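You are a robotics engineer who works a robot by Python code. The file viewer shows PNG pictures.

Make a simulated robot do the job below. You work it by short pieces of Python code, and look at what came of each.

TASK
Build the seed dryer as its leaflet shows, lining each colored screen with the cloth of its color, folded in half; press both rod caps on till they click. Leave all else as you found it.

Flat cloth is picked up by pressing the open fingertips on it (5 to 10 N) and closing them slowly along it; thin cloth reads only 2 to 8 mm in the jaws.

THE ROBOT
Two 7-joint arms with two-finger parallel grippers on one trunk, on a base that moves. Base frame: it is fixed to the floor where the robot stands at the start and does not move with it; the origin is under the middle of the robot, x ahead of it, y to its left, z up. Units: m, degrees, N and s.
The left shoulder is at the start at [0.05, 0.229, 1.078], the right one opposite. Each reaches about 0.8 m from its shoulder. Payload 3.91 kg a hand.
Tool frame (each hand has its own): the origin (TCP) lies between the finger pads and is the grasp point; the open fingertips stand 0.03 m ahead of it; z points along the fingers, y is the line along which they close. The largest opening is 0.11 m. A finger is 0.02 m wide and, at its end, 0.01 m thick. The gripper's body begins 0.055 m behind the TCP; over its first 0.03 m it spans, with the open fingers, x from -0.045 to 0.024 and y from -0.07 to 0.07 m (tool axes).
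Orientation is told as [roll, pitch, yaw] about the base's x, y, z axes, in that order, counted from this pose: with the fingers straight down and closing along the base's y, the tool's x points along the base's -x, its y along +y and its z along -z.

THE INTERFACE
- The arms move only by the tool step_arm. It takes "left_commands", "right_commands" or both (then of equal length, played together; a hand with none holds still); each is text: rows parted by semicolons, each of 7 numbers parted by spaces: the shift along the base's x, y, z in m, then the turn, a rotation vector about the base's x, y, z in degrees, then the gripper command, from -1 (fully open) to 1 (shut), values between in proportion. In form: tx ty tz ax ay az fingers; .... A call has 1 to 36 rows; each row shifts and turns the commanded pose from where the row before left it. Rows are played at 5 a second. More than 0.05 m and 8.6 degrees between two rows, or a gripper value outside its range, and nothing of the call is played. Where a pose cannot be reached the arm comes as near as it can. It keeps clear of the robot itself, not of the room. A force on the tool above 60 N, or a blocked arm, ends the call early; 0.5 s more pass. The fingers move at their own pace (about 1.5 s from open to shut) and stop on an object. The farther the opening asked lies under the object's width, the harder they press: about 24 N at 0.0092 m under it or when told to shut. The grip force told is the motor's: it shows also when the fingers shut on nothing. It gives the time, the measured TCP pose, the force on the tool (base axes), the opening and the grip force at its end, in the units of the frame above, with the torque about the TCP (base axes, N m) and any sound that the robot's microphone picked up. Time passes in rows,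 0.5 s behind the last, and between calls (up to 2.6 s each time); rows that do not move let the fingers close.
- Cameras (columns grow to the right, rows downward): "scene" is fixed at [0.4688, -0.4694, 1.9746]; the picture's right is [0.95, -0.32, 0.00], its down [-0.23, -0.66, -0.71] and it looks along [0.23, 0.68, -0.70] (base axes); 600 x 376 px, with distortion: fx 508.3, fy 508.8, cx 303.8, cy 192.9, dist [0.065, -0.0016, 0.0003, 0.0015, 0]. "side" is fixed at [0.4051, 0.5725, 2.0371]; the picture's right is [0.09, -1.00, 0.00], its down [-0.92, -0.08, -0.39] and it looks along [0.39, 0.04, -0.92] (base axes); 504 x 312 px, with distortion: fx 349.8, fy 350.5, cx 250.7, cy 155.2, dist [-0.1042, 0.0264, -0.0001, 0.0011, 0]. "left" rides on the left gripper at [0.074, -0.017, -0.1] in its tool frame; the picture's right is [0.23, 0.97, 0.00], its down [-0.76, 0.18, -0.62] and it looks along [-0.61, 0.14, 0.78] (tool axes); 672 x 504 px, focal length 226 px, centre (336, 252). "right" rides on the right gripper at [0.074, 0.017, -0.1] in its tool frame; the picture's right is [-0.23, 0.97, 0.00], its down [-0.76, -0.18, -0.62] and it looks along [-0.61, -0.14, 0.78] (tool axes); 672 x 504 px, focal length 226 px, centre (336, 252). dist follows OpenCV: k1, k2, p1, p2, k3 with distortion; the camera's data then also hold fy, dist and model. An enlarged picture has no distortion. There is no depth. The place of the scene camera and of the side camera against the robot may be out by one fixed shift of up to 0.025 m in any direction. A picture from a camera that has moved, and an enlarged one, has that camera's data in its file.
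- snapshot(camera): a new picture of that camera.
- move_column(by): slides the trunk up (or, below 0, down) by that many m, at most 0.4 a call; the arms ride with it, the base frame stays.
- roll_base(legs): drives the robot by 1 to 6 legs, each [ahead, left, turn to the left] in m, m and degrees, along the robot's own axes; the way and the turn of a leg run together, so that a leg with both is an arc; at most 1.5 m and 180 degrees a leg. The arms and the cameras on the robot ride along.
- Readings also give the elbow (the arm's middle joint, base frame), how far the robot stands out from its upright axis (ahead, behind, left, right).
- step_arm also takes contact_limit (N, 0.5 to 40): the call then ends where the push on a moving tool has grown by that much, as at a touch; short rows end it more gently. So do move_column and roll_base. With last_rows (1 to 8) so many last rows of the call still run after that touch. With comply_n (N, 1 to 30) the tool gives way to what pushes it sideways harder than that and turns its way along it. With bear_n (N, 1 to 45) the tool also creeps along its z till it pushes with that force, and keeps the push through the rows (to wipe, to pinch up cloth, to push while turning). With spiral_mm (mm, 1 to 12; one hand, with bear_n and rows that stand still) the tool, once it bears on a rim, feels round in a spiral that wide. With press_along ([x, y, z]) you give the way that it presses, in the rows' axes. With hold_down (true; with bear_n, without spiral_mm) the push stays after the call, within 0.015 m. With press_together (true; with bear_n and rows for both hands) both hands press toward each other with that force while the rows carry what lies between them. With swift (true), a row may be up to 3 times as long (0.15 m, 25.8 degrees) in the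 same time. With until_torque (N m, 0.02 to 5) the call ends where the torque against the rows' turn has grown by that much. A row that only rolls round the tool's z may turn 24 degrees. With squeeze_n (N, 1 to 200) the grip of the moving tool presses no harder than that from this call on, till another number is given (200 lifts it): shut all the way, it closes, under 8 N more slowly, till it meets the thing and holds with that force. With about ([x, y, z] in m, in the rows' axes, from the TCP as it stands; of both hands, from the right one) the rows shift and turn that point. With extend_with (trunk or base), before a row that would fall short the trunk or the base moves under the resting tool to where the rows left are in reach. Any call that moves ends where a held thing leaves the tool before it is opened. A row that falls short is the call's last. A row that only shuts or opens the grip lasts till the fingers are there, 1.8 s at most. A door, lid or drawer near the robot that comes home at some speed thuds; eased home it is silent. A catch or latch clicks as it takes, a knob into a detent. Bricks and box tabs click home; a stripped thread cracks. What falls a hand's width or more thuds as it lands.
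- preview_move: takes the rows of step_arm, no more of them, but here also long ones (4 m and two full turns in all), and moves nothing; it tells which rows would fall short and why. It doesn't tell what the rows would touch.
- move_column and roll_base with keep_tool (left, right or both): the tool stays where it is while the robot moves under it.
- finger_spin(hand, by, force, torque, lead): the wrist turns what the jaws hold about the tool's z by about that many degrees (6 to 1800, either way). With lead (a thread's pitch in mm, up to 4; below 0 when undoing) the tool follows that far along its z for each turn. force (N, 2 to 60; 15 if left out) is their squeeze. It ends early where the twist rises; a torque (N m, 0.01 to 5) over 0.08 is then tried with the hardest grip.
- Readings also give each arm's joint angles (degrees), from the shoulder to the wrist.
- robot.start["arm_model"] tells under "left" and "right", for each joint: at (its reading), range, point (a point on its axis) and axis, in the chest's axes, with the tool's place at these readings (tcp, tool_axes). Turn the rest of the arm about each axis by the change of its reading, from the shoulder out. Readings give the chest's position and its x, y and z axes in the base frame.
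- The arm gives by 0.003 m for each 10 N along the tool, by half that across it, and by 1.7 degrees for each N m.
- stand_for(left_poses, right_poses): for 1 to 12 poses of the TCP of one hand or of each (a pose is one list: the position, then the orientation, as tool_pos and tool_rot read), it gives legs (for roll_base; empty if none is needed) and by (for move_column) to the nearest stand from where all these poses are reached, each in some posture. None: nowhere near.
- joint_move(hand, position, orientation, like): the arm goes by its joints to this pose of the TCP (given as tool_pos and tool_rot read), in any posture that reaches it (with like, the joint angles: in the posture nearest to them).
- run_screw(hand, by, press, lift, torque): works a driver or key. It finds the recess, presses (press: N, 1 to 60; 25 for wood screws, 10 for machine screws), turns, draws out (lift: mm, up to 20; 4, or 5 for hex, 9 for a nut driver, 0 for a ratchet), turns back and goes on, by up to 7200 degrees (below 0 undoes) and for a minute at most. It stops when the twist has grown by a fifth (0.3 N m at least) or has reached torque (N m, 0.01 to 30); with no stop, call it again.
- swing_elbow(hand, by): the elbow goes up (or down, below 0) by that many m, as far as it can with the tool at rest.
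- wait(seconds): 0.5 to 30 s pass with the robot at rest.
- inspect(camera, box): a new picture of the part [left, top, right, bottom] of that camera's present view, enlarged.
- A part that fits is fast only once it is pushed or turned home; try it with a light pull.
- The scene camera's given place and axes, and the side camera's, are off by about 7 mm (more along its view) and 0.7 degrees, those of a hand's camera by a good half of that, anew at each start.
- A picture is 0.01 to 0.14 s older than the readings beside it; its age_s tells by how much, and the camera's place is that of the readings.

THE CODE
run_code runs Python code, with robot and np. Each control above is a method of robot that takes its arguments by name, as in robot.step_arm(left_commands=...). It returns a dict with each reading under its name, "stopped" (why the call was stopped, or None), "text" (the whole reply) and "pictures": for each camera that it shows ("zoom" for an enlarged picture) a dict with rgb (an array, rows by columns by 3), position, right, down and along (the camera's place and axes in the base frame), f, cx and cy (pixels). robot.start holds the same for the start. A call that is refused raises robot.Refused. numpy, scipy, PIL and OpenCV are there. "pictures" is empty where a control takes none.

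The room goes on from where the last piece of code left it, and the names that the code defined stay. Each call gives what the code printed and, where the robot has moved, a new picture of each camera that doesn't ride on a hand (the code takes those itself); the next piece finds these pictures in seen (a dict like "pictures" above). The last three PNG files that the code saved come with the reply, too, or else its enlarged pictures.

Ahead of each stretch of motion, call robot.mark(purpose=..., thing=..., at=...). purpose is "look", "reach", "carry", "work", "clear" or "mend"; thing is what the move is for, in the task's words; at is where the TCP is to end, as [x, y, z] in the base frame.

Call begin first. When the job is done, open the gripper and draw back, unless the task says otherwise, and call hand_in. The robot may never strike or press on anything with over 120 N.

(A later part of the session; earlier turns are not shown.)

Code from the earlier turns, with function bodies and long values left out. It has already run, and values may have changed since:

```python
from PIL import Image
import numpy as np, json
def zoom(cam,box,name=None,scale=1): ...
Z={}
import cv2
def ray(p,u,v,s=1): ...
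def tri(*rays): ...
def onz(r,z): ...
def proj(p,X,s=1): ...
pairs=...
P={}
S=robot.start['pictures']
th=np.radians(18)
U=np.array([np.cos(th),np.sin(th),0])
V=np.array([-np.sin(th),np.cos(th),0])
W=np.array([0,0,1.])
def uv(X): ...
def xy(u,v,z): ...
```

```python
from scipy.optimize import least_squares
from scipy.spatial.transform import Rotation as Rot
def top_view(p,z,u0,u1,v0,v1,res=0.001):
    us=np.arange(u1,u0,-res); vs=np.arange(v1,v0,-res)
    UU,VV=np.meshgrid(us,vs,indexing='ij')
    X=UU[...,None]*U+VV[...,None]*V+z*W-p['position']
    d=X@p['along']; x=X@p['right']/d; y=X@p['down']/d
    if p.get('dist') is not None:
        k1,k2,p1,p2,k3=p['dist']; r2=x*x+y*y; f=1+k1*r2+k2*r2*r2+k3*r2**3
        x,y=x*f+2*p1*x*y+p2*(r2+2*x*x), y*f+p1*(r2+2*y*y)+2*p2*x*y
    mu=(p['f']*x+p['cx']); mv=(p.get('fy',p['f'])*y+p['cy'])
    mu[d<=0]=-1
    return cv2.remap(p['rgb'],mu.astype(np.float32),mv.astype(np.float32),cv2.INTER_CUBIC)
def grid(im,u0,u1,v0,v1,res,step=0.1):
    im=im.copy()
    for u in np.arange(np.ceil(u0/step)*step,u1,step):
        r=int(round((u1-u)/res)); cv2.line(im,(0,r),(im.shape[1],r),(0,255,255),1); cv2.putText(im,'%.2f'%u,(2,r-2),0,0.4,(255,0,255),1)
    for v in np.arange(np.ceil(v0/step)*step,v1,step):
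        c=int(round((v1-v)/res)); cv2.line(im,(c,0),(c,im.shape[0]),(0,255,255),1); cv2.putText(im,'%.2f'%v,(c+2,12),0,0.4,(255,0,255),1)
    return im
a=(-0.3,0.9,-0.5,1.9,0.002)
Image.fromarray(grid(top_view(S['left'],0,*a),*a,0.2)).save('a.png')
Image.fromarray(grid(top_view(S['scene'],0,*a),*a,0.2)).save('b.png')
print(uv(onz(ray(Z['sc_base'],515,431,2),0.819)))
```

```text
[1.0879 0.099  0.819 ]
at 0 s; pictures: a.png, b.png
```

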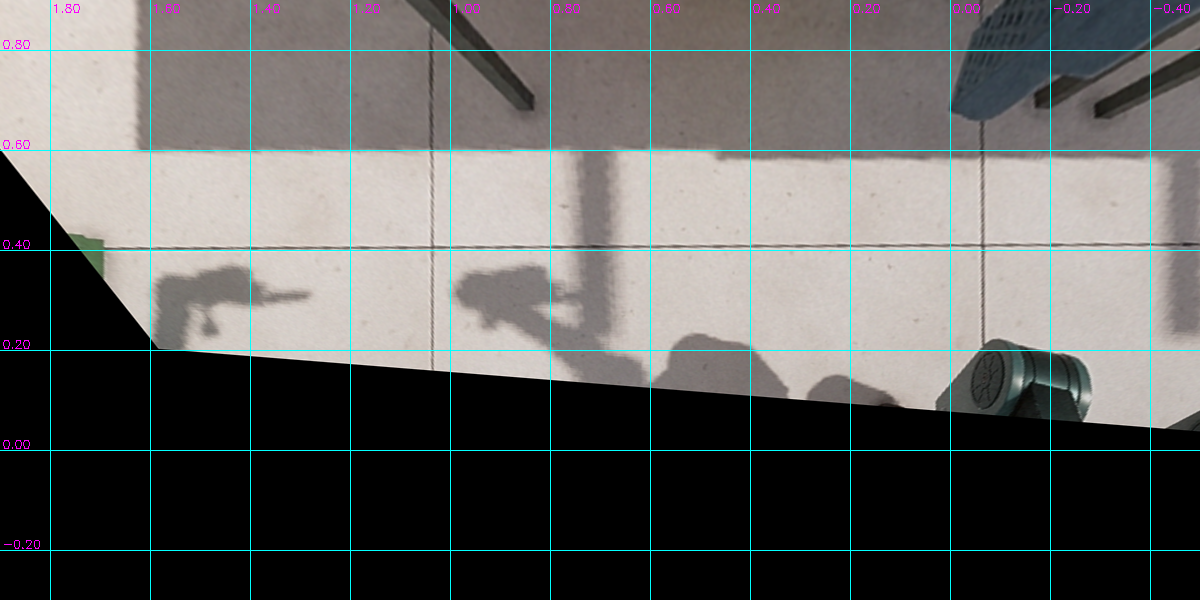

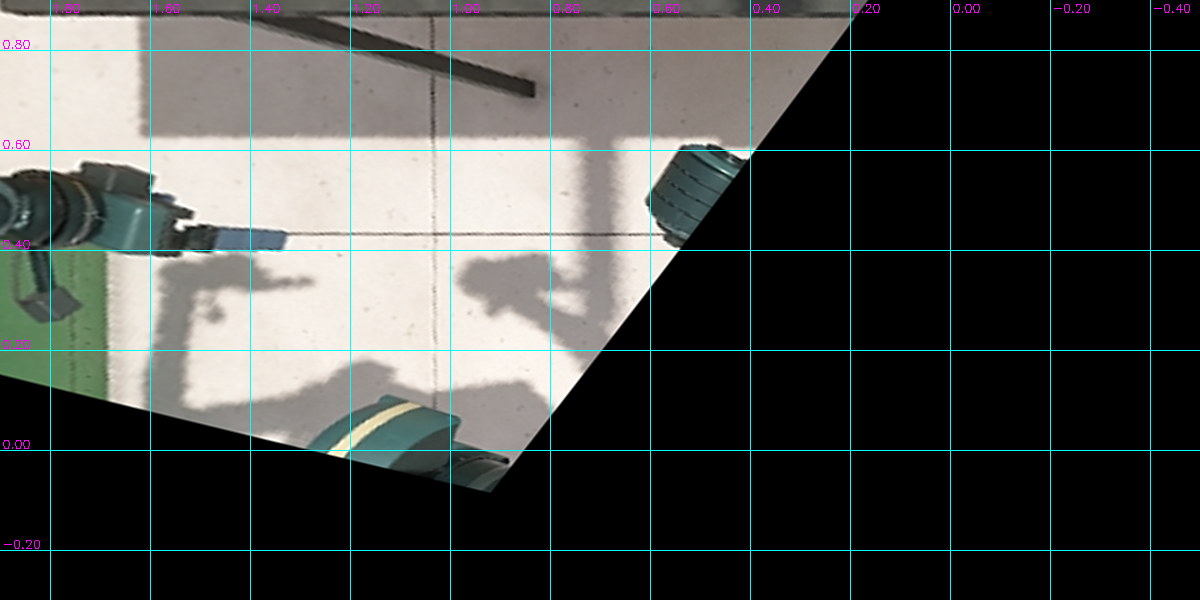

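```python
Z['r0']=zoom('right',[336,100,672,352])
Z['sc_hand']=zoom('scene',[0,150,240,376])
Z['l0']=zoom('left',[400,230,620,340],'a.png',1.5)
Z['r1']=zoom('right',[560,150,672,360],'b.png',1.5)
Z['sc_f']=zoom('scene',[50,190,120,260],'c.png',2)
```

```text
at 0 s; pictures: a.png, b.png, c.png
```

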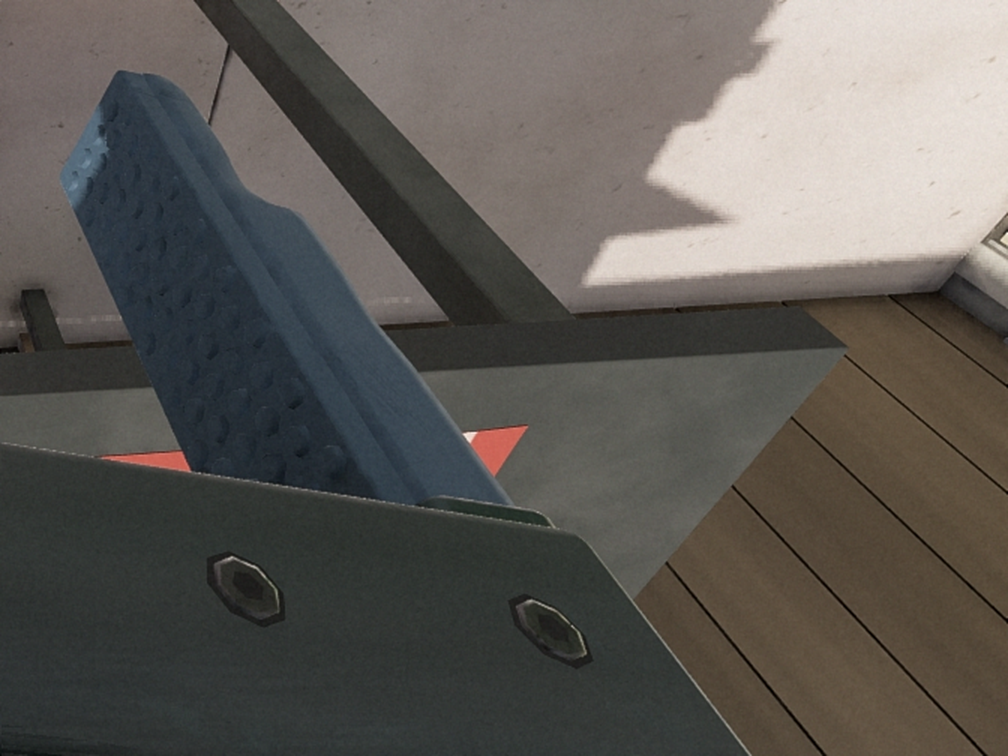

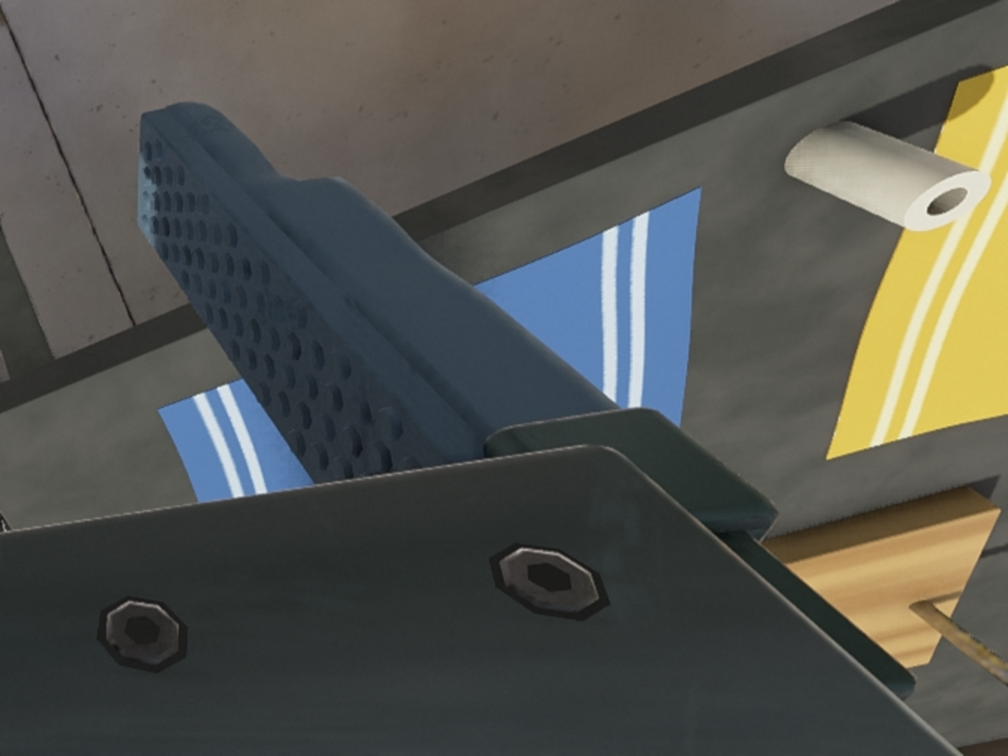

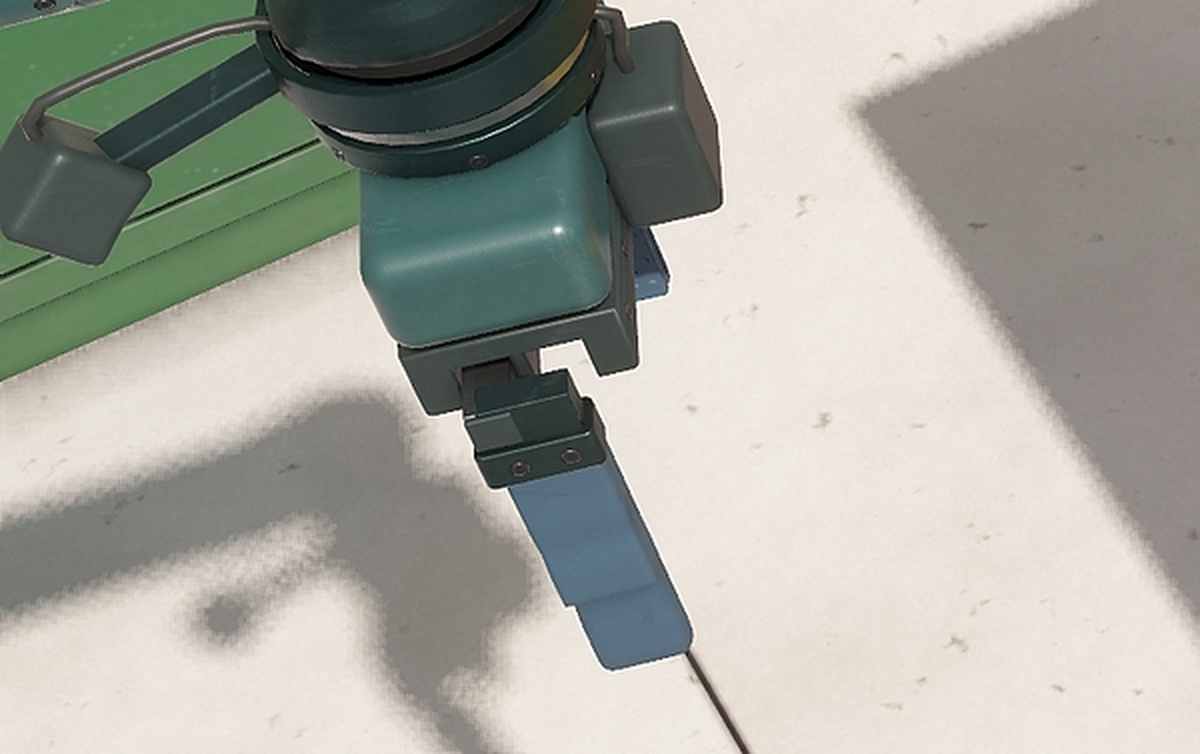

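```python
OBS=[]
def camof(n): return {'sc':'scene','sd':'side'}.get(n[:2], 'left' if n[0]=='l' else 'right')
for k,v in pairs.items():
    for n,u,w in v: OBS.append((k,n,camof(n),u,w,2,None))
for k,n,u,w in [('b_FL','r1',701,187),('b_FR','r1',159,409),('y_FR','r1',959,82),('y_BR','r1',827,459),('sp6','r1',947,201),('base_FL','r1',999,509),('rodL_bot','r1',918,607),('r_FL','l0',527,426),('tab_FL','l0',846,348)]:
    OBS.append((k,n,camof(n),u,w,1.5,n[0]+'P0'))
OBS.append(('tab_FL','sc_hand','scene',457,17,2,None)); OBS.append(('tab_FL','sc_cl','scene',156,79,2,None))
OBS.append(('lf0','sc_f','scene',650,662,2,None))
KNOWN={'lf0':(np.array([0.2131,0.5517,0.9935])+np.array([0,-0.062,-0.03]),0.003)}
EQZ=[['sp1','sp2','sp3','sp4','sp5','sp6'],['cap1','cap2'],['rodL_top','rodR_top'],['rodL_bot','rodR_bot','base_FL','base_BL','base_BR','base_FR'],['red_top_FL','red_top_BL','red_top_BR','red_top_FR'],['stack_bot_FR','tab_FL']]
VERT=[('rodL_top','rodL_bot'),('rodR_top','rodR_bot'),('red_top_FR','stack_bot_FR')]
CAL={c:np.zeros(6) for c in ['scene','side','left','right']}
def corr(p,cam,c=None,pose=None):
    c=CAL[cam] if c is None else c
    R=np.array([p['right'],p['down'],p['along']],float).T
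    uu,_,vt=np.linalg.svd(R); R=uu@vt
    R2=R@Rot.from_rotvec(c[:3]).as_matrix()
    pos=np.array(p['position'])+(c[3:] if cam in('scene','side') else R@c[3:])
    if pose is not None:
        R2=Rot.from_rotvec(pose[:3]).as_matrix()@R2; pos=pos+pose[3:]
    q=dict(p); q.update(position=pos,right=R2[:,0],down=R2[:,1],along=R2[:,2]); return q
def bundle(verbose=True):
    names=sorted({o[0] for o in OBS}); poses=sorted({o[6] for o in OBS if o[6]})
    cams=['scene','side','left','right']
    x0=np.concatenate([np.concatenate([CAL[c] for c in cams]),np.zeros(3),np.zeros(6*len(poses))]+[P.get(n,KNOWN.get(n,(np.array([0.8,0.5,0.8]),))[0]) for n in names])
    def unpack(x):
        C={c:x[6*i:6*i+6] for i,c in enumerate(cams)}; sh=x[24:27]
        Q={q:x[27+6*i:33+6*i] for i,q in enumerate(poses)}; o=27+6*len(poses)
        return C,sh,Q,{n:x[o+3*i:o+3*i+3] for i,n in enumerate(names)}
    def res(x,detail=False):
        C,sh,Q,X=unpack(x); r=[]; cache={}; det=[]
        for k,n,cam,u,w,s,q in OBS:
            if n not in cache: cache[n]=corr(Z[n],cam,C[cam],Q.get(q))
            p=cache[n]; e=(proj(p,X[k],s)-[u,w])/s/p['f']*np.linalg.norm(X[k]-p['position'])
            r+=list(e/0.0008); det.append((k,n,e*1000))
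        if detail: return det
        for c in ('scene','side'): r+=list(C[c][:3]/np.radians(0.45))+list((C[c][3:]-sh)/0.006)
        for c in ('left','right'): r+=list(C[c][:3]/np.radians(0.3))+list(C[c][3:]/0.0028)
        r+=list(sh/0.013)
        for q in Q.values(): r+=list(q[:3]/np.radians(0.25))+list(q[3:]/0.002)
        for k,(Y,s) in KNOWN.items(): r+=list((X[k]-Y)/s)
        for g in EQZ:
            zz=np.array([X[k][2] for k in g if k in X]); r+=list((zz-zz.mean())/0.0004)
        for a,b in VERT: r+=list((X[a]-X[b])[:2]/0.0005)
        return np.array(r)
    sol=least_squares(res,x0,loss='soft_l1',f_scale=2,x_scale=0.003)
    C,sh,Q,X=unpack(sol.x); CAL.update({c:C[c].copy() for c in C}); P.update(X)
    if verbose:
        for c in C: print(c,np.degrees(C[c][:3]),C[c][3:])
        for q in Q: print(q,np.degrees(Q[q][:3]),Q[q][3:])
        for k,n,e in res(sol.x,True):
            if np.linalg.norm(e)>1.2: print('res',k,n,np.round(e,1))
    return Q
Q=bundle()
for k in P: print(k,uv(P[k]))
```

```text
scene [-0.4085 -0.185   0.3682] [-0.0071  0.0074  0.0079]
side [ 0.2569 -0.1158 -0.0741] [-0.0093 -0.0009  0.0116]
left [-0.101  -0.079   0.1081] [-0.0004  0.0012  0.0004]
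right [ 0.2537 -0.1152  0.1203] [0.0002 0.0008 0.0037]
lP0 [ 0.0196 -0.0665 -0.0936] [ 0.0007 -0.      0.0002]
rP0 [ 0.0253  0.17   -0.1156] [ 0.0014 -0.0002 -0.001 ]
res red_top_FL sc_stack [ 2. -1.]
res red_top_FL sd_stack [0.1 2.7]
res red_top_FR sd_stack [ 0.3 -1.8]
res rodL_bot sd_base [-0.8 -1. ]
res cap1 sd_base [-0.1  1.3]
red_top_FL [0.9662 0.8144 0.9251]
red_top_BL [1.1417 0.8138 0.9252]
red_top_BR [1.1405 0.5093 0.9252]
red_top_FR [0.9623 0.5092 0.9251]
holeR [1.0522 0.4891 0.9059]
holeL [1.0516 0.835  0.9097]
stack_bot_FR [0.9624 0.5092 0.8053]
sp1 [0.9824 0.4352 0.8536]
rodL_top [1.0797 0.2513 1.0446]
rodR_top [ 1.0775 -0.0966  1.0446]
rodL_bot [1.0796 0.2513 0.8228]
rodR_bot [ 1.0774 -0.097   0.8223]
base_FL [0.985 0.274 0.822]
base_BL [1.1741 0.2734 0.8224]
base_BR [ 1.1713 -0.1198  0.8224]
base_FR [ 0.9827 -0.1183  0.8223]
sp2 [0.9368 0.1099 0.8536]
sp3 [1.2548 0.0854 0.8536]
sp4 [1.3243 0.0639 0.8535]
sp5 [ 1.3196 -0.0283  0.8535]
sp6 [0.6711 0.168  0.8536]
cap1 [ 1.282  -0.1894  0.8332]
cap2 [ 0.7967 -0.1803  0.8332]
r_FL [0.6691 0.7836 0.8065]
r_BL [0.9194 0.7827 0.806 ]
r_BR [0.9205 0.536  0.8026]
r_FR [0.6701 0.5352 0.8053]
y_FL [0.6744 0.4607 0.8042]
y_BL [0.9228 0.4465 0.8085]
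y_BR [0.9122 0.1986 0.804 ]
y_FR [0.6624 0.2122 0.8047]
b_FL [0.6638 0.1216 0.8057]
b_BL [0.9146 0.1263 0.8044]
b_BR [ 0.92   -0.1223  0.8032]
b_FR [ 0.6704 -0.1265  0.8035]
lf0 [0.3489 0.4019 0.9648]
tab_FL [0.633  0.8927 0.8053]
at 0 s; pictures: none, as the robot has not moved
```

```python
AM=robot.start['arm_model']
R0=np.diag([-1.,1,-1])
def rpy2R(rpy): return Rot.from_euler('xyz',rpy,degrees=True).as_matrix()@R0
def R2rpy(R): return Rot.from_matrix(R@R0.T).as_euler('xyz',degrees=True)
print(rpy2R(robot.start['left_tool_rot']).T, AM['left']['tool_axes'])
def rotm(a,t):
    K=np.array([[0,-a[2],a[1]],[a[2],0,-a[0]],[-a[1],a[0],0]]); return np.eye(3)+np.sin(t)*K+(1-np.cos(t))*K@K
MM={h:dict(at=np.array(AM[h]['at']),pt=np.array(AM[h]['point']),ax=np.array([np.array(a)/np.linalg.norm(a) for a in AM[h]['axis']]),tcp=np.array(AM[h]['tcp']),R=Rot.from_matrix(np.array(AM[h]['tool_axes']).T).as_matrix(),rng=np.array(AM[h]['range'])) for h in AM}
def fk(h,q):
    m=MM[h]; R=np.eye(3); t=np.zeros(3); pts=[];axs=[]
    for i in range(7):
        p=R@m['pt'][i]+t; a=R@m['ax'][i]; pts.append(p); axs.append(a)
        Ri=rotm(a,np.radians(q[i]-m['at'][i])); R=Ri@R; t=Ri@(t-p)+p
    return R@m['tcp']+t,R@m['R'],np.array(pts),np.array(axs)
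def chest(u0,v0,hd,col=0):
    return xy(u0,v0,1.0781+col),rotm(W,th+np.radians(hd))
def ik(h,pos,R,ch,q0,it=60,null=0.15):
    c,Rc=ch; pos=Rc.T@(pos-c); R=Rc.T@R; q=np.array(q0,float); rg=MM[h]['rng']; mid=rg.mean(1); half=(rg[:,1]-rg[:,0])/2
    for k in range(it):
        p,Rr,pts,axs=fk(h,q); e=np.r_[pos-p,0.25*Rot.from_matrix(R@Rr.T).as_rotvec()]
        J=np.vstack([np.cross(axs,p-pts).T,0.25*axs.T])
        Jp=J.T@np.linalg.inv(J@J.T+2e-4*np.eye(6))
        g=-((q-mid)/half)**5*(null if k<it-12 else 0)
        dq=Jp@e+(np.eye(7)-Jp@J)@g
        dq*=min(1,0.3/(np.abs(dq).max()+1e-9)); q=np.clip(q+np.degrees(dq),rg[:,0]+2,rg[:,1]-2)
    p,Rr,pts,axs=fk(h,q)
    return q,np.linalg.norm(pos-p),np.degrees(np.linalg.norm(Rot.from_matrix(R@Rr.T).as_rotvec())),uv(Rc@pts[3]+c)
def ori(cam_az,tilt=0,tilt_az=0):
    """cam_az: where the tool x (camera side) points, deg from u, for a vertical hand; then fingers lean by tilt toward tilt_az"""
    x=rotm(W,np.radians(cam_az))@U; z=-W; R=np.array([x,np.cross(z,x),z]).T
    d=rotm(W,np.radians(tilt_az))@U
    return rotm(np.cross(d,W),np.radians(tilt))@R
print(uv(ori(0,35)[:,2]))
seeds={'pos':[60,40,-60,90,-50,70,40],'neg':[60,50,-60,90,110,-70,-60]}
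def test(nm,h,tip,R,ch,back=0.03):
    out=[]
    for s in seeds:
        q,e,er,el=ik(h,xy(*tip)-back*R[:,2],R,ch,seeds[s]); out.append('%s q=%s e=%.3f/%.0f el=%s'%(s,np.round(q).astype(int),e,er,np.round(el,2)))
    print(nm,h,*out,sep='\n   ')
ch=chest(0.47,0.62,0)
test('pinch','left',(0.795,0.765,0.805),ori(90),ch); test('pinch','right',(0.795,0.555,0.805),ori(-90),ch)
test('far','left',(1.15,0.765,1.06),ori(90,40),ch); test('far','right',(1.15,0.555,1.06),ori(-90,40),ch)
test('end','left',(1.01,0.765,0.93),ori(90,40),ch); test('end','right',(1.01,0.555,0.93),ori(-90,40),ch)
test('screen','left',(1.007,0.81,0.908),ori(0,35),ch); test('screen','right',(1.007,0.513,0.908),ori(0,35),ch)
ch=chest(0.47,0.22,18)
test('top','left',(1.033,0.225,1.07),ori(0,35),ch); test('top','right',(1.033,-0.071,1.07),ori(0,35),ch)
test('low','left',(1.033,0.225,0.835),ori(0,35),ch); test('low','right',(1.033,-0.071,0.835),ori(0,35),ch)
test('sp4','right',(1.324,0.064,0.842),ori(0,52),ch,0.018)
Z['a']=zoom('scene',[335,135,365,160],'a.png',1.5); Z['b']=zoom('scene',[280,135,310,160],'b.png',1.5); Z['c']=zoom('scene',[355,335,390,365],'c.png',1.5)
print(Z['a']['f'])
```

```text
[[-1.     -0.0035 -0.0017]
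 [-0.0035  1.      0.0052]
 [ 0.0017  0.0052 -1.    ]] [[-1.0, -0.0044, -0.0024], [-0.0044, 1.0, 0.0058], [0.0024, 0.0058, -1.0]]
[ 0.5736  0.     -0.8192]
pinch
   left
   pos q=[  73   46  -83  130 -103   93  170] e=0.000/3 el=[0.74 1.06 1.01]
   neg q=[ 84  47 -95 130  80 -86  -6] e=0.000/0 el=[0.75 1.06 1.05]
pinch
   right
   pos q=[  54   25  -65  123 -115  113  170] e=0.001/6 el=[0.76 0.28 0.91]
   neg q=[ 87  29 -98 123  83 -83   5] e=0.000/0 el=[0.8  0.26 1.06]
far
   left
   pos q=[ 106   26  -88   72 -108   76  138] e=0.000/0 el=[0.8  0.97 1.16]
   neg q=[102  25 -80  72  67 -79 -44] e=0.000/0 el=[0.8  0.96 1.14]
far
   right
   pos q=[ 107   14  -89   65 -109   76  143] e=0.000/0 el=[0.81 0.34 1.17]
   neg q=[103  14 -82  65  66 -80 -39] e=0.000/0 el=[0.82 0.34 1.15]
end
   left
   pos q=[  76   40  -69  116 -133   90  157] e=0.000/0 el=[0.76 1.04 1.02]
   neg q=[ 89  43 -85 116  53 -82 -16] e=0.000/0 el=[0.76 1.04 1.08]
end
   right
   pos q=[  78   26  -73  109 -136   95  163] e=0.000/0 el=[0.8  0.27 1.02]
   neg q=[ 95  28 -92 109  54 -84  -7] e=0.000/0 el=[0.8  0.26 1.1 ]
screen
   left
   pos q=[  93   50  -91  115 -121   76   69] e=0.000/0 el=[0.74 1.07 1.09]
   neg q=[  89   50  -87  115   58  -78 -112] e=0.000/0 el=[0.74 1.07 1.08]
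screen
   right
   pos q=[  98   35  -98  110 -119   77   80] e=0.000/0 el=[0.78 0.23 1.11]
   neg q=[  94   35  -93  110   59  -80 -102] e=0.000/0 el=[0.78 0.23 1.09]
top
   left
   pos q=[117 -11 -92  63 -93  76  58] e=0.000/0 el=[0.73 0.46 1.21]
   neg q=[ 113  -11  -87   63   81  -80 -122] e=0.000/0 el=[0.73 0.46 1.2 ]
top
   right
   pos q=[  99   84  -66  112 -101   96   42] e=0.000/0 el=[ 0.73 -0.26  1.09]
   neg q=[  98   84  -65  112   78  -96 -138] e=0.000/0 el=[ 0.73 -0.26  1.09]
low
   left
   pos q=[  90  -10 -102   72 -121   66   74] e=0.000/0 el=[0.76 0.48 1.07]
   neg q=[  83   -9  -93   72   51  -71 -110] e=0.000/0 el=[0.75 0.48 1.04]
low
   right
   pos q=[  55   92  -68  121 -126   57   60] e=0.000/0 el=[ 0.69 -0.27  1.08]
   neg q=[  54   92  -67  121   54  -57 -120] e=0.000/0 el=[ 0.69 -0.27  1.08]
sp4
   right
   pos q=[  81   34  -96   42 -125   35   50] e=0.000/0 el=[ 0.89 -0.05  1.03]
   neg q=[  78   34  -88   42   51  -36 -133] e=0.000/0 el=[ 0.89 -0.05  1.02]
7673.1
at 0 s; pictures: a.png, b.png, c.png
```

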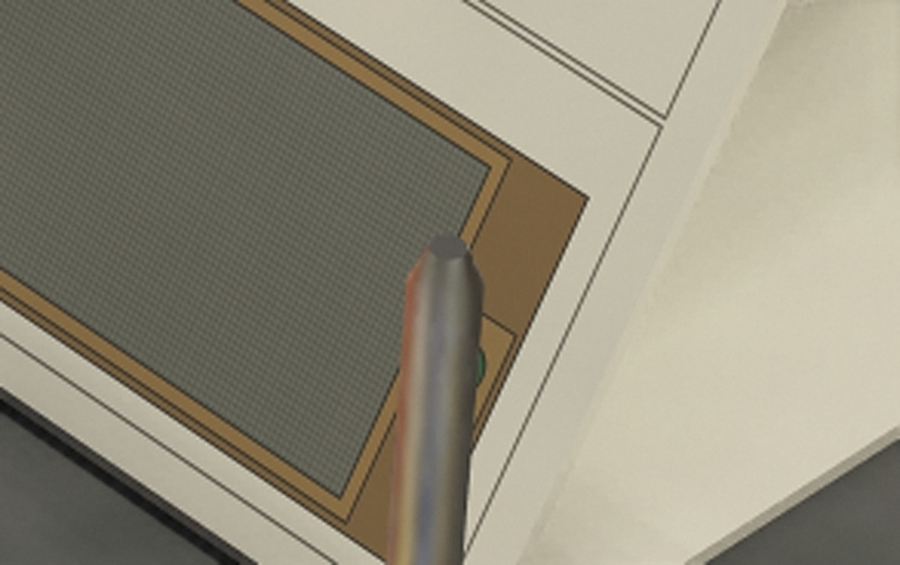

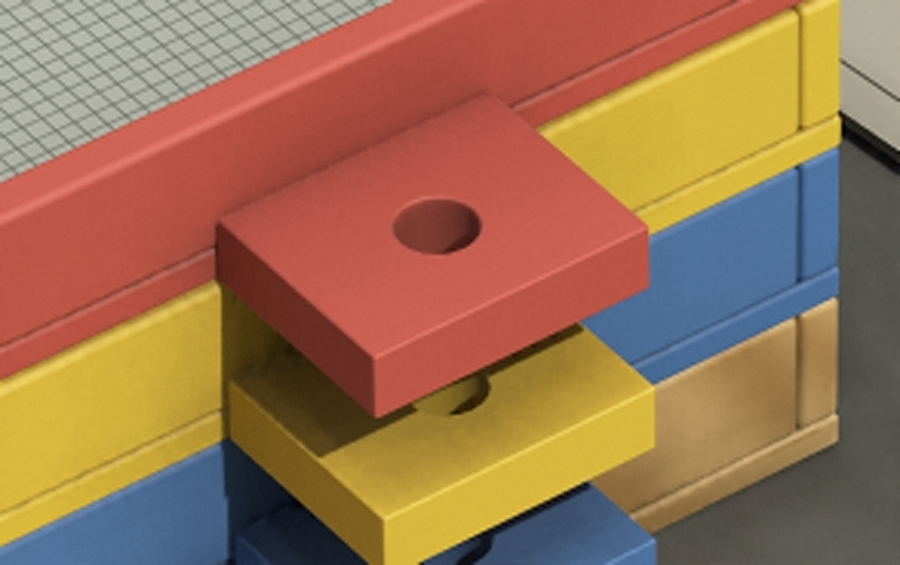

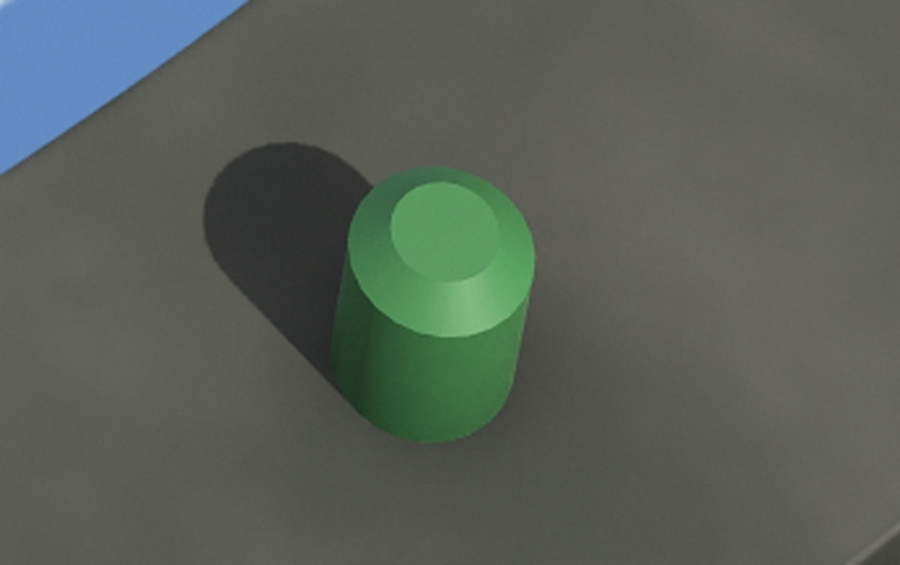

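```python
ST=dict(robot.start); LOG=[]
def upd(r,show=True):
    for k,v in r.items():
        if k not in('pictures',): ST[k]=v
    LOG.append({k:v for k,v in r.items() if k!='pictures'})
    if show: rep(r)
    return r
def cur(h): return np.array(ST[h+'_tool_pos'],float),rpy2R(ST[h+'_tool_rot'])
def tip(h,d=0.03):
    p,R=cur(h); return uv(p+d*R[:,2])
def basepose():
    x,y,hd=ST['robot x, y, heading']; b=uv([x,y,0]); return np.array([b[0],b[1],hd-18])
def rep(r):
    print('t',r.get('t'),'stopped:',r.get('stopped'),'base',basepose(),'chest z',ST['chest position'][2])
    for h in('left','right'):
        p,R=cur(h); F=np.array(ST[h+'_contact_force']); T=np.array(ST[h+'_wrist_torque'])
        print(' ',h,'tip',tip(h),'z',np.round(uv(R[:,2]),3),'x',np.round(uv(R[:,0]),3),'F',np.round(uv(F),1),'T',np.round(uv(T),2),'w',ST[h+'_width'],'g',ST[h+'_finger_force'],'q',np.round(ST[h+'_joint angles']).astype(int))
    known=tuple(k+':' for k in r.keys())
    for line in r['text'].split('\n'):
        if not line.startswith(known): print('  |',line)
def gcmd(w): return float(np.clip(1-2*w/0.11,-1,1))
# pre-pinch poses in the robot's own frame
Rb=rotm(W,-th); o=xy(0.47,0.62,0)
pre={'left':(xy(0.795,0.762,0.96),ori(90)),'right':(xy(0.795,0.557,0.96),ori(-90))}
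ch0=(np.array(ST['chest position']),np.eye(3))
goal={}
for h in pre:
    p=Rb@(pre[h][0]-o); R=Rb@pre[h][1]
    q,e,er,el=ik(h,p,R,ch0,seeds['neg']); goal[h]=(p,R,q); print(h,p,R2rpy(R),q,e,er)
print(robot.stand_for(left_poses=[list(pre['left'][0])+list(R2rpy(pre['left'][1]))],right_poses=[list(pre['right'][0])+list(R2rpy(pre['right'][1]))])['text'])
robot.mark(purpose='reach',thing='red cloth',at=list(map(float,xy(0.795,0.557,0.835))))
p,R,q=goal['right']
r=upd(robot.joint_move(hand='right',position=[float(a) for a in p],orientation=[float(a) for a in R2rpy(R)],like=[float(a) for a in q]))
```

```text
left [0.325 0.142 0.96 ] [  0.   0. -90.] [107.373   45.8663 -92.9132 129.3598 105.4097 -89.7772  -6.8471] 0.0 5.530690763150188e-15
right [ 0.325 -0.063  0.96 ] [ 0.  0. 90.] [107.7358  29.2904 -93.0963 122.3885 106.0819 -86.5552   2.1824] 1.0167788324641048e-15 6.982513578495781e-13
legs: [[0.225, 0.675, 0.0]]
by: 0.0
t 5.2 stopped: None base [ -0.002   -0.0004 -17.9   ] chest z 1.0782
  left tip [0.3733 0.4589 0.9635] z [ 0.003  0.004 -1.   ] x [-0.952  0.306 -0.002] F [-0.1  0.3  0.2] T [-0.04 -0.02 -0.01] w 0.1098 g 0.0 q [ 57 125 -55 112 109 -90  -8]
  right tip [ 0.2891 -0.1606  0.9302] z [ 0.002 -0.001 -1.   ] x [-0.309 -0.951  0.   ] F [-0.2 -0.5  0.2] T [ 0.07 -0.01  0.  ] w 0.1098 g 0.0 q [106  30 -92 123 105 -88   3]
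at 5 s; pictures: scene, side
```

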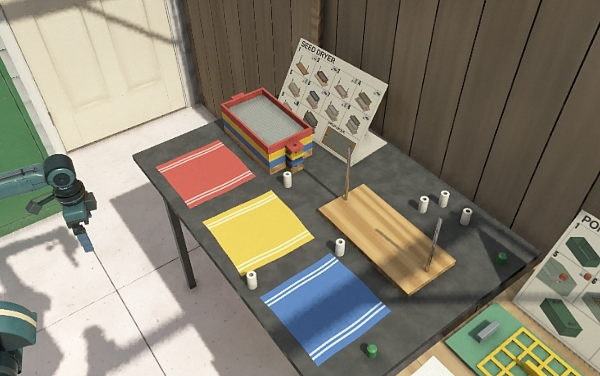

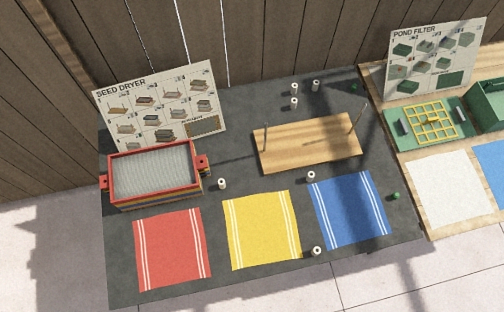

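```python
from scipy.spatial.transform import Slerp
from scipy.interpolate import PchipInterpolator
GR={'left':-1.,'right':-1.}
def rows_from(p0,R0_,poses):
    out=[];p,R=p0,R0_
    for p1,R1,g in poses:
        out.append(np.r_[p1-p,np.degrees(Rot.from_matrix(R1@R.T).as_rotvec()),g]); p,R=p1,R1
    return np.array(out)
def txt(rows): return '; '.join(' '.join('%.5f'%a for a in r) for r in rows)
def plan(way,v=0.035,w=7.0,n=None,ease=True,start=None):
    """way: {hand:[(tcp,R,g),...]} with equal counts; smooth common timing"""
    pts={h:[((start or {}).get(h) or cur(h))+(GR[h],)]+[(np.array(a,float),b,c) for a,b,c in way[h]] for h in way}
    m=len(next(iter(pts.values())))
    seg=[max(max(np.linalg.norm(pts[h][i+1][0]-pts[h][i][0])/v,np.degrees(Rot.from_matrix(pts[h][i+1][1]@pts[h][i][1].T).magnitude())/w) for h in pts)+1e-3 for i in range(m-1)]
    s=np.r_[0,np.cumsum(seg)]
    N=n or max(2,int(np.ceil(s[-1]))+(2 if ease else 0))
    while True:
        sp=np.ones(N)
        if ease and N>=5: sp[[0,-1]]=0.35; sp[[1,-2]]=0.75
        ss=np.minimum(np.cumsum(sp)/sp.sum()*s[-1],s[-1]); out={}
        for h in pts:
            pp=np.array([a[0] for a in pts[h]]); f=PchipInterpolator(s,pp) if m>2 else (lambda t,pp=pp:pp[0]+(pp[1]-pp[0])*(t[:,None]/s[-1]))
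            RR=Slerp(s,Rot.from_matrix(np.array([a[1] for a in pts[h]])))(ss).as_matrix()
            gg=np.interp(ss,s,[a[2] for a in pts[h]])
            out[h]=rows_from(pts[h][0][0],pts[h][0][1],list(zip(f(ss),RR,gg)))
        if all(np.linalg.norm(o[:,:3],axis=1).max()<0.049 and np.linalg.norm(o[:,3:6],axis=1).max()<8.4 for o in out.values()): return out
        N+=1
def play(rows,show=True,**kw):
    N=len(next(iter(rows.values())))
    for i in range(0,N,36):
        r=robot.step_arm(**{h+'_commands':txt(rows[h][i:i+36]) for h in rows},**kw)
        for h in rows: GR[h]=float(rows[h][i:i+36][-1,6])
        upd(r,show)
        if r['stopped']: break
    return r
def prev(rows):
    r=robot.preview_move(**{h+'_commands':txt(rows[h][:36]) for h in rows}); print('preview',len(next(iter(rows.values()))),'rows:',r['text']); return r
def T(u,v,z,R,g,d=0.03): return (xy(u,v,z)-d*R[:,2],R,g)
def mark(p,t,at): robot.mark(purpose=p,thing=t,at=[float(a) for a in at])
def drive(u,v,hd,**kw):
    b=basepose(); dh=hd-b[2]; D=np.array([u-b[0],v-b[1],0]); a=np.radians(dh)
    tw=rotm(W,-np.radians(b[2])-a/2)@D/np.sinc(a/2/np.pi)
    print('leg',tw[:2],dh)
    return upd(robot.roll_base(legs=[[float(tw[0]),float(tw[1]),float(dh)]],**kw))
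g=gcmd(0.05)
rows=plan({h:[(goal[h][0],goal[h][1],g)] for h in goal},v=0.04,w=7.5)
prev(rows)
mark('reach','red cloth',xy(0.795,0.762,0.835))
play(rows)
drive(0.36,0.56,0)
```

```text
preview 15 rows: every row is in reach
t 8.6 stopped: None base [ -0.002   -0.0004 -17.9   ] chest z 1.0768
  left tip [0.3534 0.0342 0.9303] z [ 0.003 -0.001 -1.   ] x [ 0.307  0.952 -0.   ] F [-0.   0.2  0.1] T [-0.03 -0.01 -0.01] w 0.0517 g 0.3 q [  88   44  -72  129  100 -104   -4]
  right tip [ 0.2894 -0.1602  0.9301] z [-0.002 -0.001 -1.   ] x [-0.309 -0.951  0.002] F [-0.2 -0.3  0. ] T [ 0.04 -0.02  0.  ] w 0.0517 g 0.1 q [106  29 -91 122 106 -88   3]
leg [0.2715 0.6124] 17.9
t 14.5 stopped: None base [ 0.3524  0.5714 -0.4   ] chest z 1.077
  left tip [0.6811 0.7092 0.9303] z [ 0.003 -0.    -1.   ] x [0.003 1.    0.   ] F [-0.3  0.1  0.1] T [-0.02 -0.03  0.  ] w 0.0517 g 0.2 q [  88   44  -72  129  100 -104   -4]
  right tip [0.6794 0.5041 0.9302] z [-0.002 -0.002 -1.   ] x [-0.007 -1.     0.002] F [-0.  -0.1  0.2] T [0. 0. 0.] w 0.0517 g 0.1 q [106  29 -91 122 106 -88   3]
at 15 s; pictures: scene, side
```

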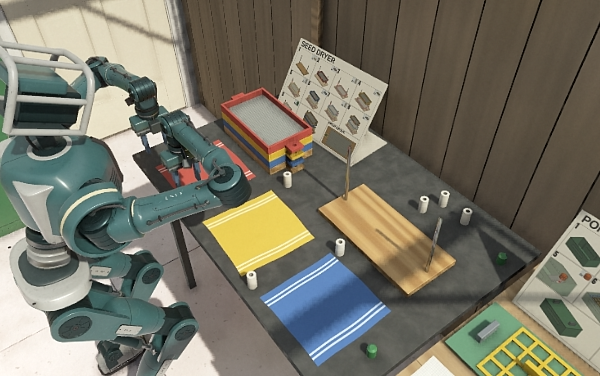

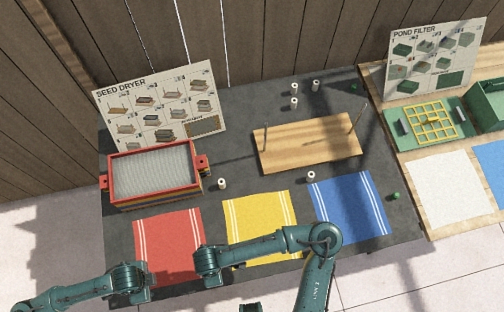

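```python
print(ST['stands out'],ST['trunk travel left (down, up)'])
def snap(cam,name=None,scale=1):
    z=robot.snapshot(camera=cam)['pictures'][cam]
    if name:
        im=Image.fromarray(z['rgb']); im=im.resize((int(im.width*scale),int(im.height*scale)),Image.LANCZOS); im.save(name)
    return z
Z['l1']=snap('left','a.png',1.5); Z['r2']=snap('right','b.png',1.5)
Z['sc_rob']=zoom('scene',[0,140,300,376],'c.png',2)
```

```text
[0.38, 0.3, 0.5, 0.42] [-0.297, 0.206]
at 15 s; pictures: a.png, b.png, c.png
```

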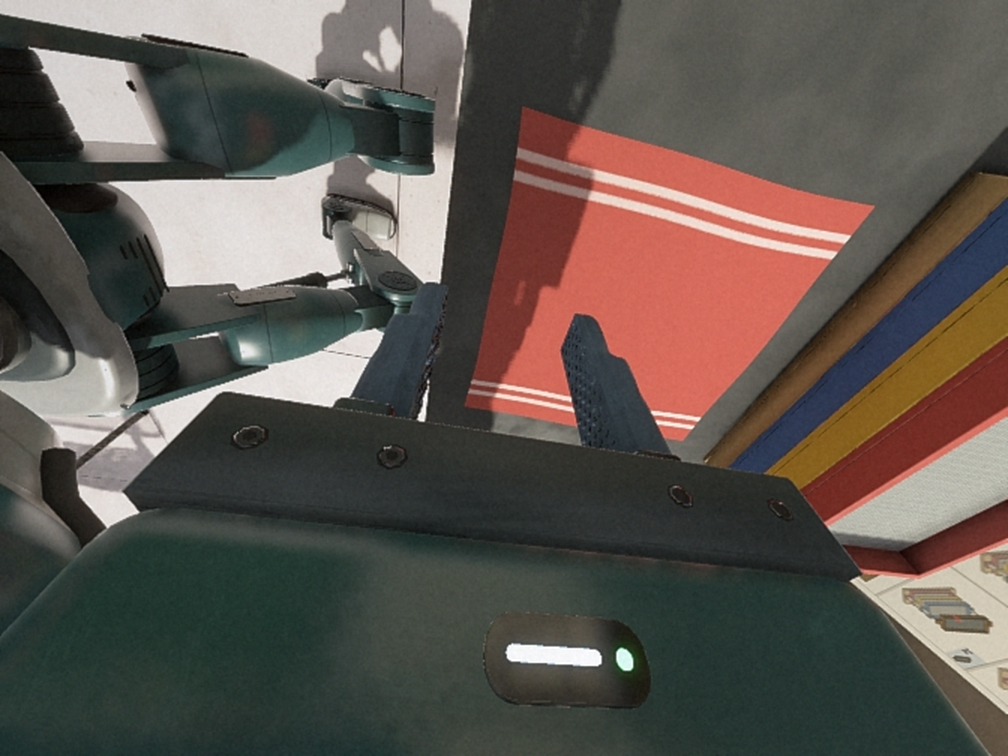

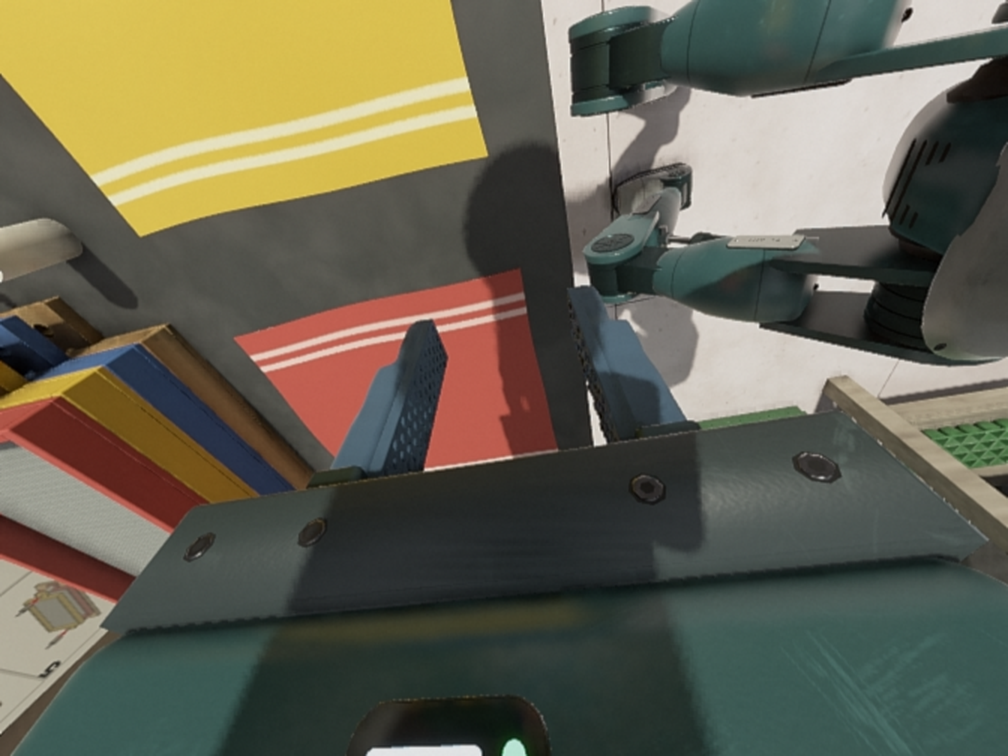

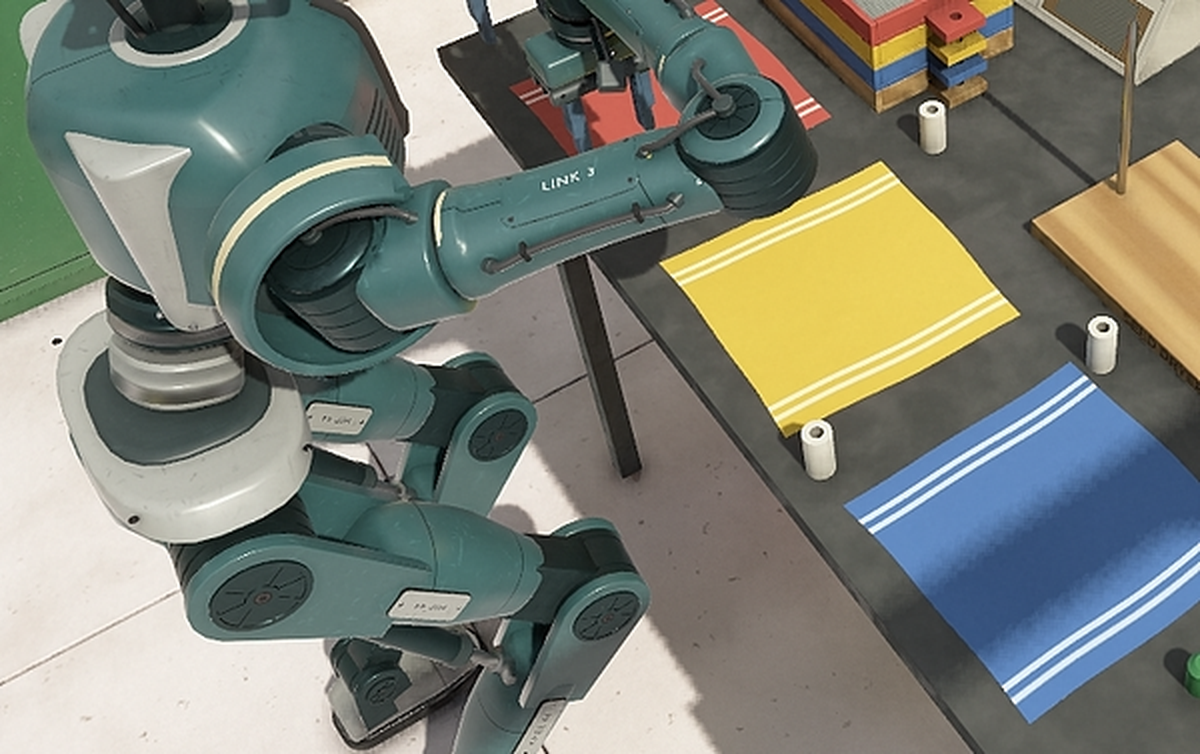

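```python
for k,u,w in [('r_FL',523,107),('r_BL',875,206),('r_FR',465,407),('r_BR',685,440)]: OBS.append((k,'l1','left',u,w,1.5,'lP1'))
for k,u,w in [('y_FL',487,156),('y_BL',141,236),('r_FR',521,269),('r_BR',235,338),('stack_bot_FR',168,324)]: OBS.append((k,'r2','right',u,w,1.5,'rP1'))
Q=bundle()
for k in ['r_FL','r_BL','r_BR','r_FR','red_top_FL','red_top_BL','red_top_BR','red_top_FR','stack_bot_FR','tab_FL','rodL_top','rodR_top']: print(k,uv(P[k]))
cl,cr,cs=corr(Z['l1'],'left'),corr(Z['r2'],'right'),corr(Z['sc_rob'],'scene')
print('left knee centre',uv(tri(ray(cr,612,243,1.5),ray(cs,498,435,2))[0]))
print('right knee centre',uv(tri(ray(cl,397,281,1.5),ray(cs,605,615,2))[0]))
for z in (0.3,0.4,0.5): print('knee front',uv(onz(ray(cl,434,97,1.5),z)),uv(onz(ray(cr,570,30,1.5),z)))
print('pelvis',uv(tri(ray(cl,165,288,1.5),ray(cr,883,212,1.5))[0]),uv(tri(ray(cl,135,380,1.5),ray(cr,925,310,1.5))[0]))
print('leg',uv(onz(ray(cs,622,477,2),0)),uv(onz(ray(cs,641,470,2),0)))
o_,d_=ray(cl,103,530,1.5); print('chest low front',[uv(o_+d_*t) for t in (0.25,0.3,0.35)])
```

```text
scene [-0.4103 -0.2302  0.2927] [-0.0018  0.0051  0.0097]
side [ 0.2964 -0.1741 -0.1588] [-0.006 -0.002  0.013]
left [ 0.007  -0.3108  0.3673] [-0.0012  0.0025  0.0007]
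right [ 0.2527 -0.0435  0.1808] [0.0002 0.0037 0.008 ]
lP0 [ 0.0605 -0.0704 -0.0371] [0.0004 0.0004 0.0004]
lP1 [ 0.046   0.0949 -0.2929] [-0.0004 -0.001   0.0001]
rP0 [-0.011   0.1619 -0.0461] [ 0.0015 -0.0006 -0.0003]
rP1 [-0.0216  0.0961 -0.0671] [-0.0004  0.0012 -0.0005]
res red_top_FL sc_stack [ 1.9 -1. ]
res red_top_FL sd_stack [0.1 2.7]
res red_top_FR sd_stack [ 0.3 -1.9]
res rodL_bot sd_base [-0.7 -1. ]
res cap1 sd_base [-0.1  1.3]
res r_BL sc_cl [-1.   0.8]
r_FL [0.6724 0.7824 0.8059]
r_BL [0.9231 0.7822 0.8049]
r_BR [0.9248 0.5343 0.8036]
r_FR [0.6735 0.5336 0.8049]
red_top_FL [0.9699 0.814  0.9248]
red_top_BL [1.1457 0.8137 0.9249]
red_top_BR [1.1451 0.5086 0.9249]
red_top_FR [0.9665 0.5082 0.9248]
stack_bot_FR [0.9666 0.5082 0.8056]
tab_FL [0.6358 0.8909 0.8056]
rodL_top [1.0845 0.25   1.0445]
rodR_top [ 1.0829 -0.0984  1.0446]
left knee centre [0.5177 0.6657 0.4302]
right knee centre [0.5086 0.4368 0.3478]
knee front [0.5418 0.7681 0.3   ] [0.538  0.3661 0.3   ]
knee front [0.5576 0.7697 0.4   ] [0.5547 0.3757 0.4   ]
knee front [0.5734 0.7713 0.5   ] [0.5713 0.3852 0.5   ]
pelvis [0.3734 0.5768 0.7514] [0.4485 0.5835 0.8802]
leg [0.6887 0.8357 0.    ] [0.7166 0.8299 0.    ]
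chest low front [array([0.5161, 0.5931, 0.9837]), array([0.4869, 0.5557, 0.9681]), array([0.4577, 0.5183, 0.9524])]
at 15 s; pictures: none, as the robot has not moved
```

```python
mark('reach','red cloth',xy(0.798,0.762,0.835))
drive(0.485,0.585,0)
g=gcmd(0.05)
rows=plan({'left':[T(0.798,0.762,0.822,ori(90),g)],'right':[T(0.799,0.555,0.822,ori(-90),g)]},v=0.03)
prev(rows); play(rows)
Z['l2']=snap('left','a.png',1.5); Z['r3']=snap('right','b.png',1.5)
```

```text
leg [0.1325 0.0141] 0.3999999999999986
t 16.1 stopped: None base [ 0.4889  0.5838 -0.1   ] chest z 1.077
  left tip [0.8132 0.7261 0.9302] z [ 0.002  0.    -1.   ] x [-0.005  1.     0.   ] F [-0.1  0.3  0. ] T [-0.04 -0.03  0.  ] w 0.0517 g 0.2 q [  88   44  -72  129  100 -104   -4]
  right tip [0.8135 0.5211 0.9298] z [-0.002 -0.002 -1.   ] x [ 0.002 -1.     0.002] F [ 0.2 -0.2  0. ] T [0.02 0.02 0.  ] w 0.0517 g 0.0 q [106  29 -91 122 106 -88   3]
preview 6 rows: every row is in reach
t 17.7 stopped: None base [ 0.4895  0.5838 -0.1   ] chest z 1.0762
  left tip [0.7981 0.7626 0.8222] z [ 0.003  0.002 -1.   ] x [0.003 1.    0.002] F [-0.2  0.1  0.1] T [-0.02 -0.03 -0.01] w 0.0517 g 0.1 q [ 78  55 -85 136  81 -92 -10]
  right tip [0.7991 0.5548 0.8223] z [-0.002 -0.    -1.   ] x [-0. -1.  0.] F [-0.  -0.1  0.2] T [-0.   -0.01  0.01] w 0.0517 g 0.1 q [  95   21 -102  122   89  -79   11]
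at 18 s; pictures: scene, side, a.png, b.png
```

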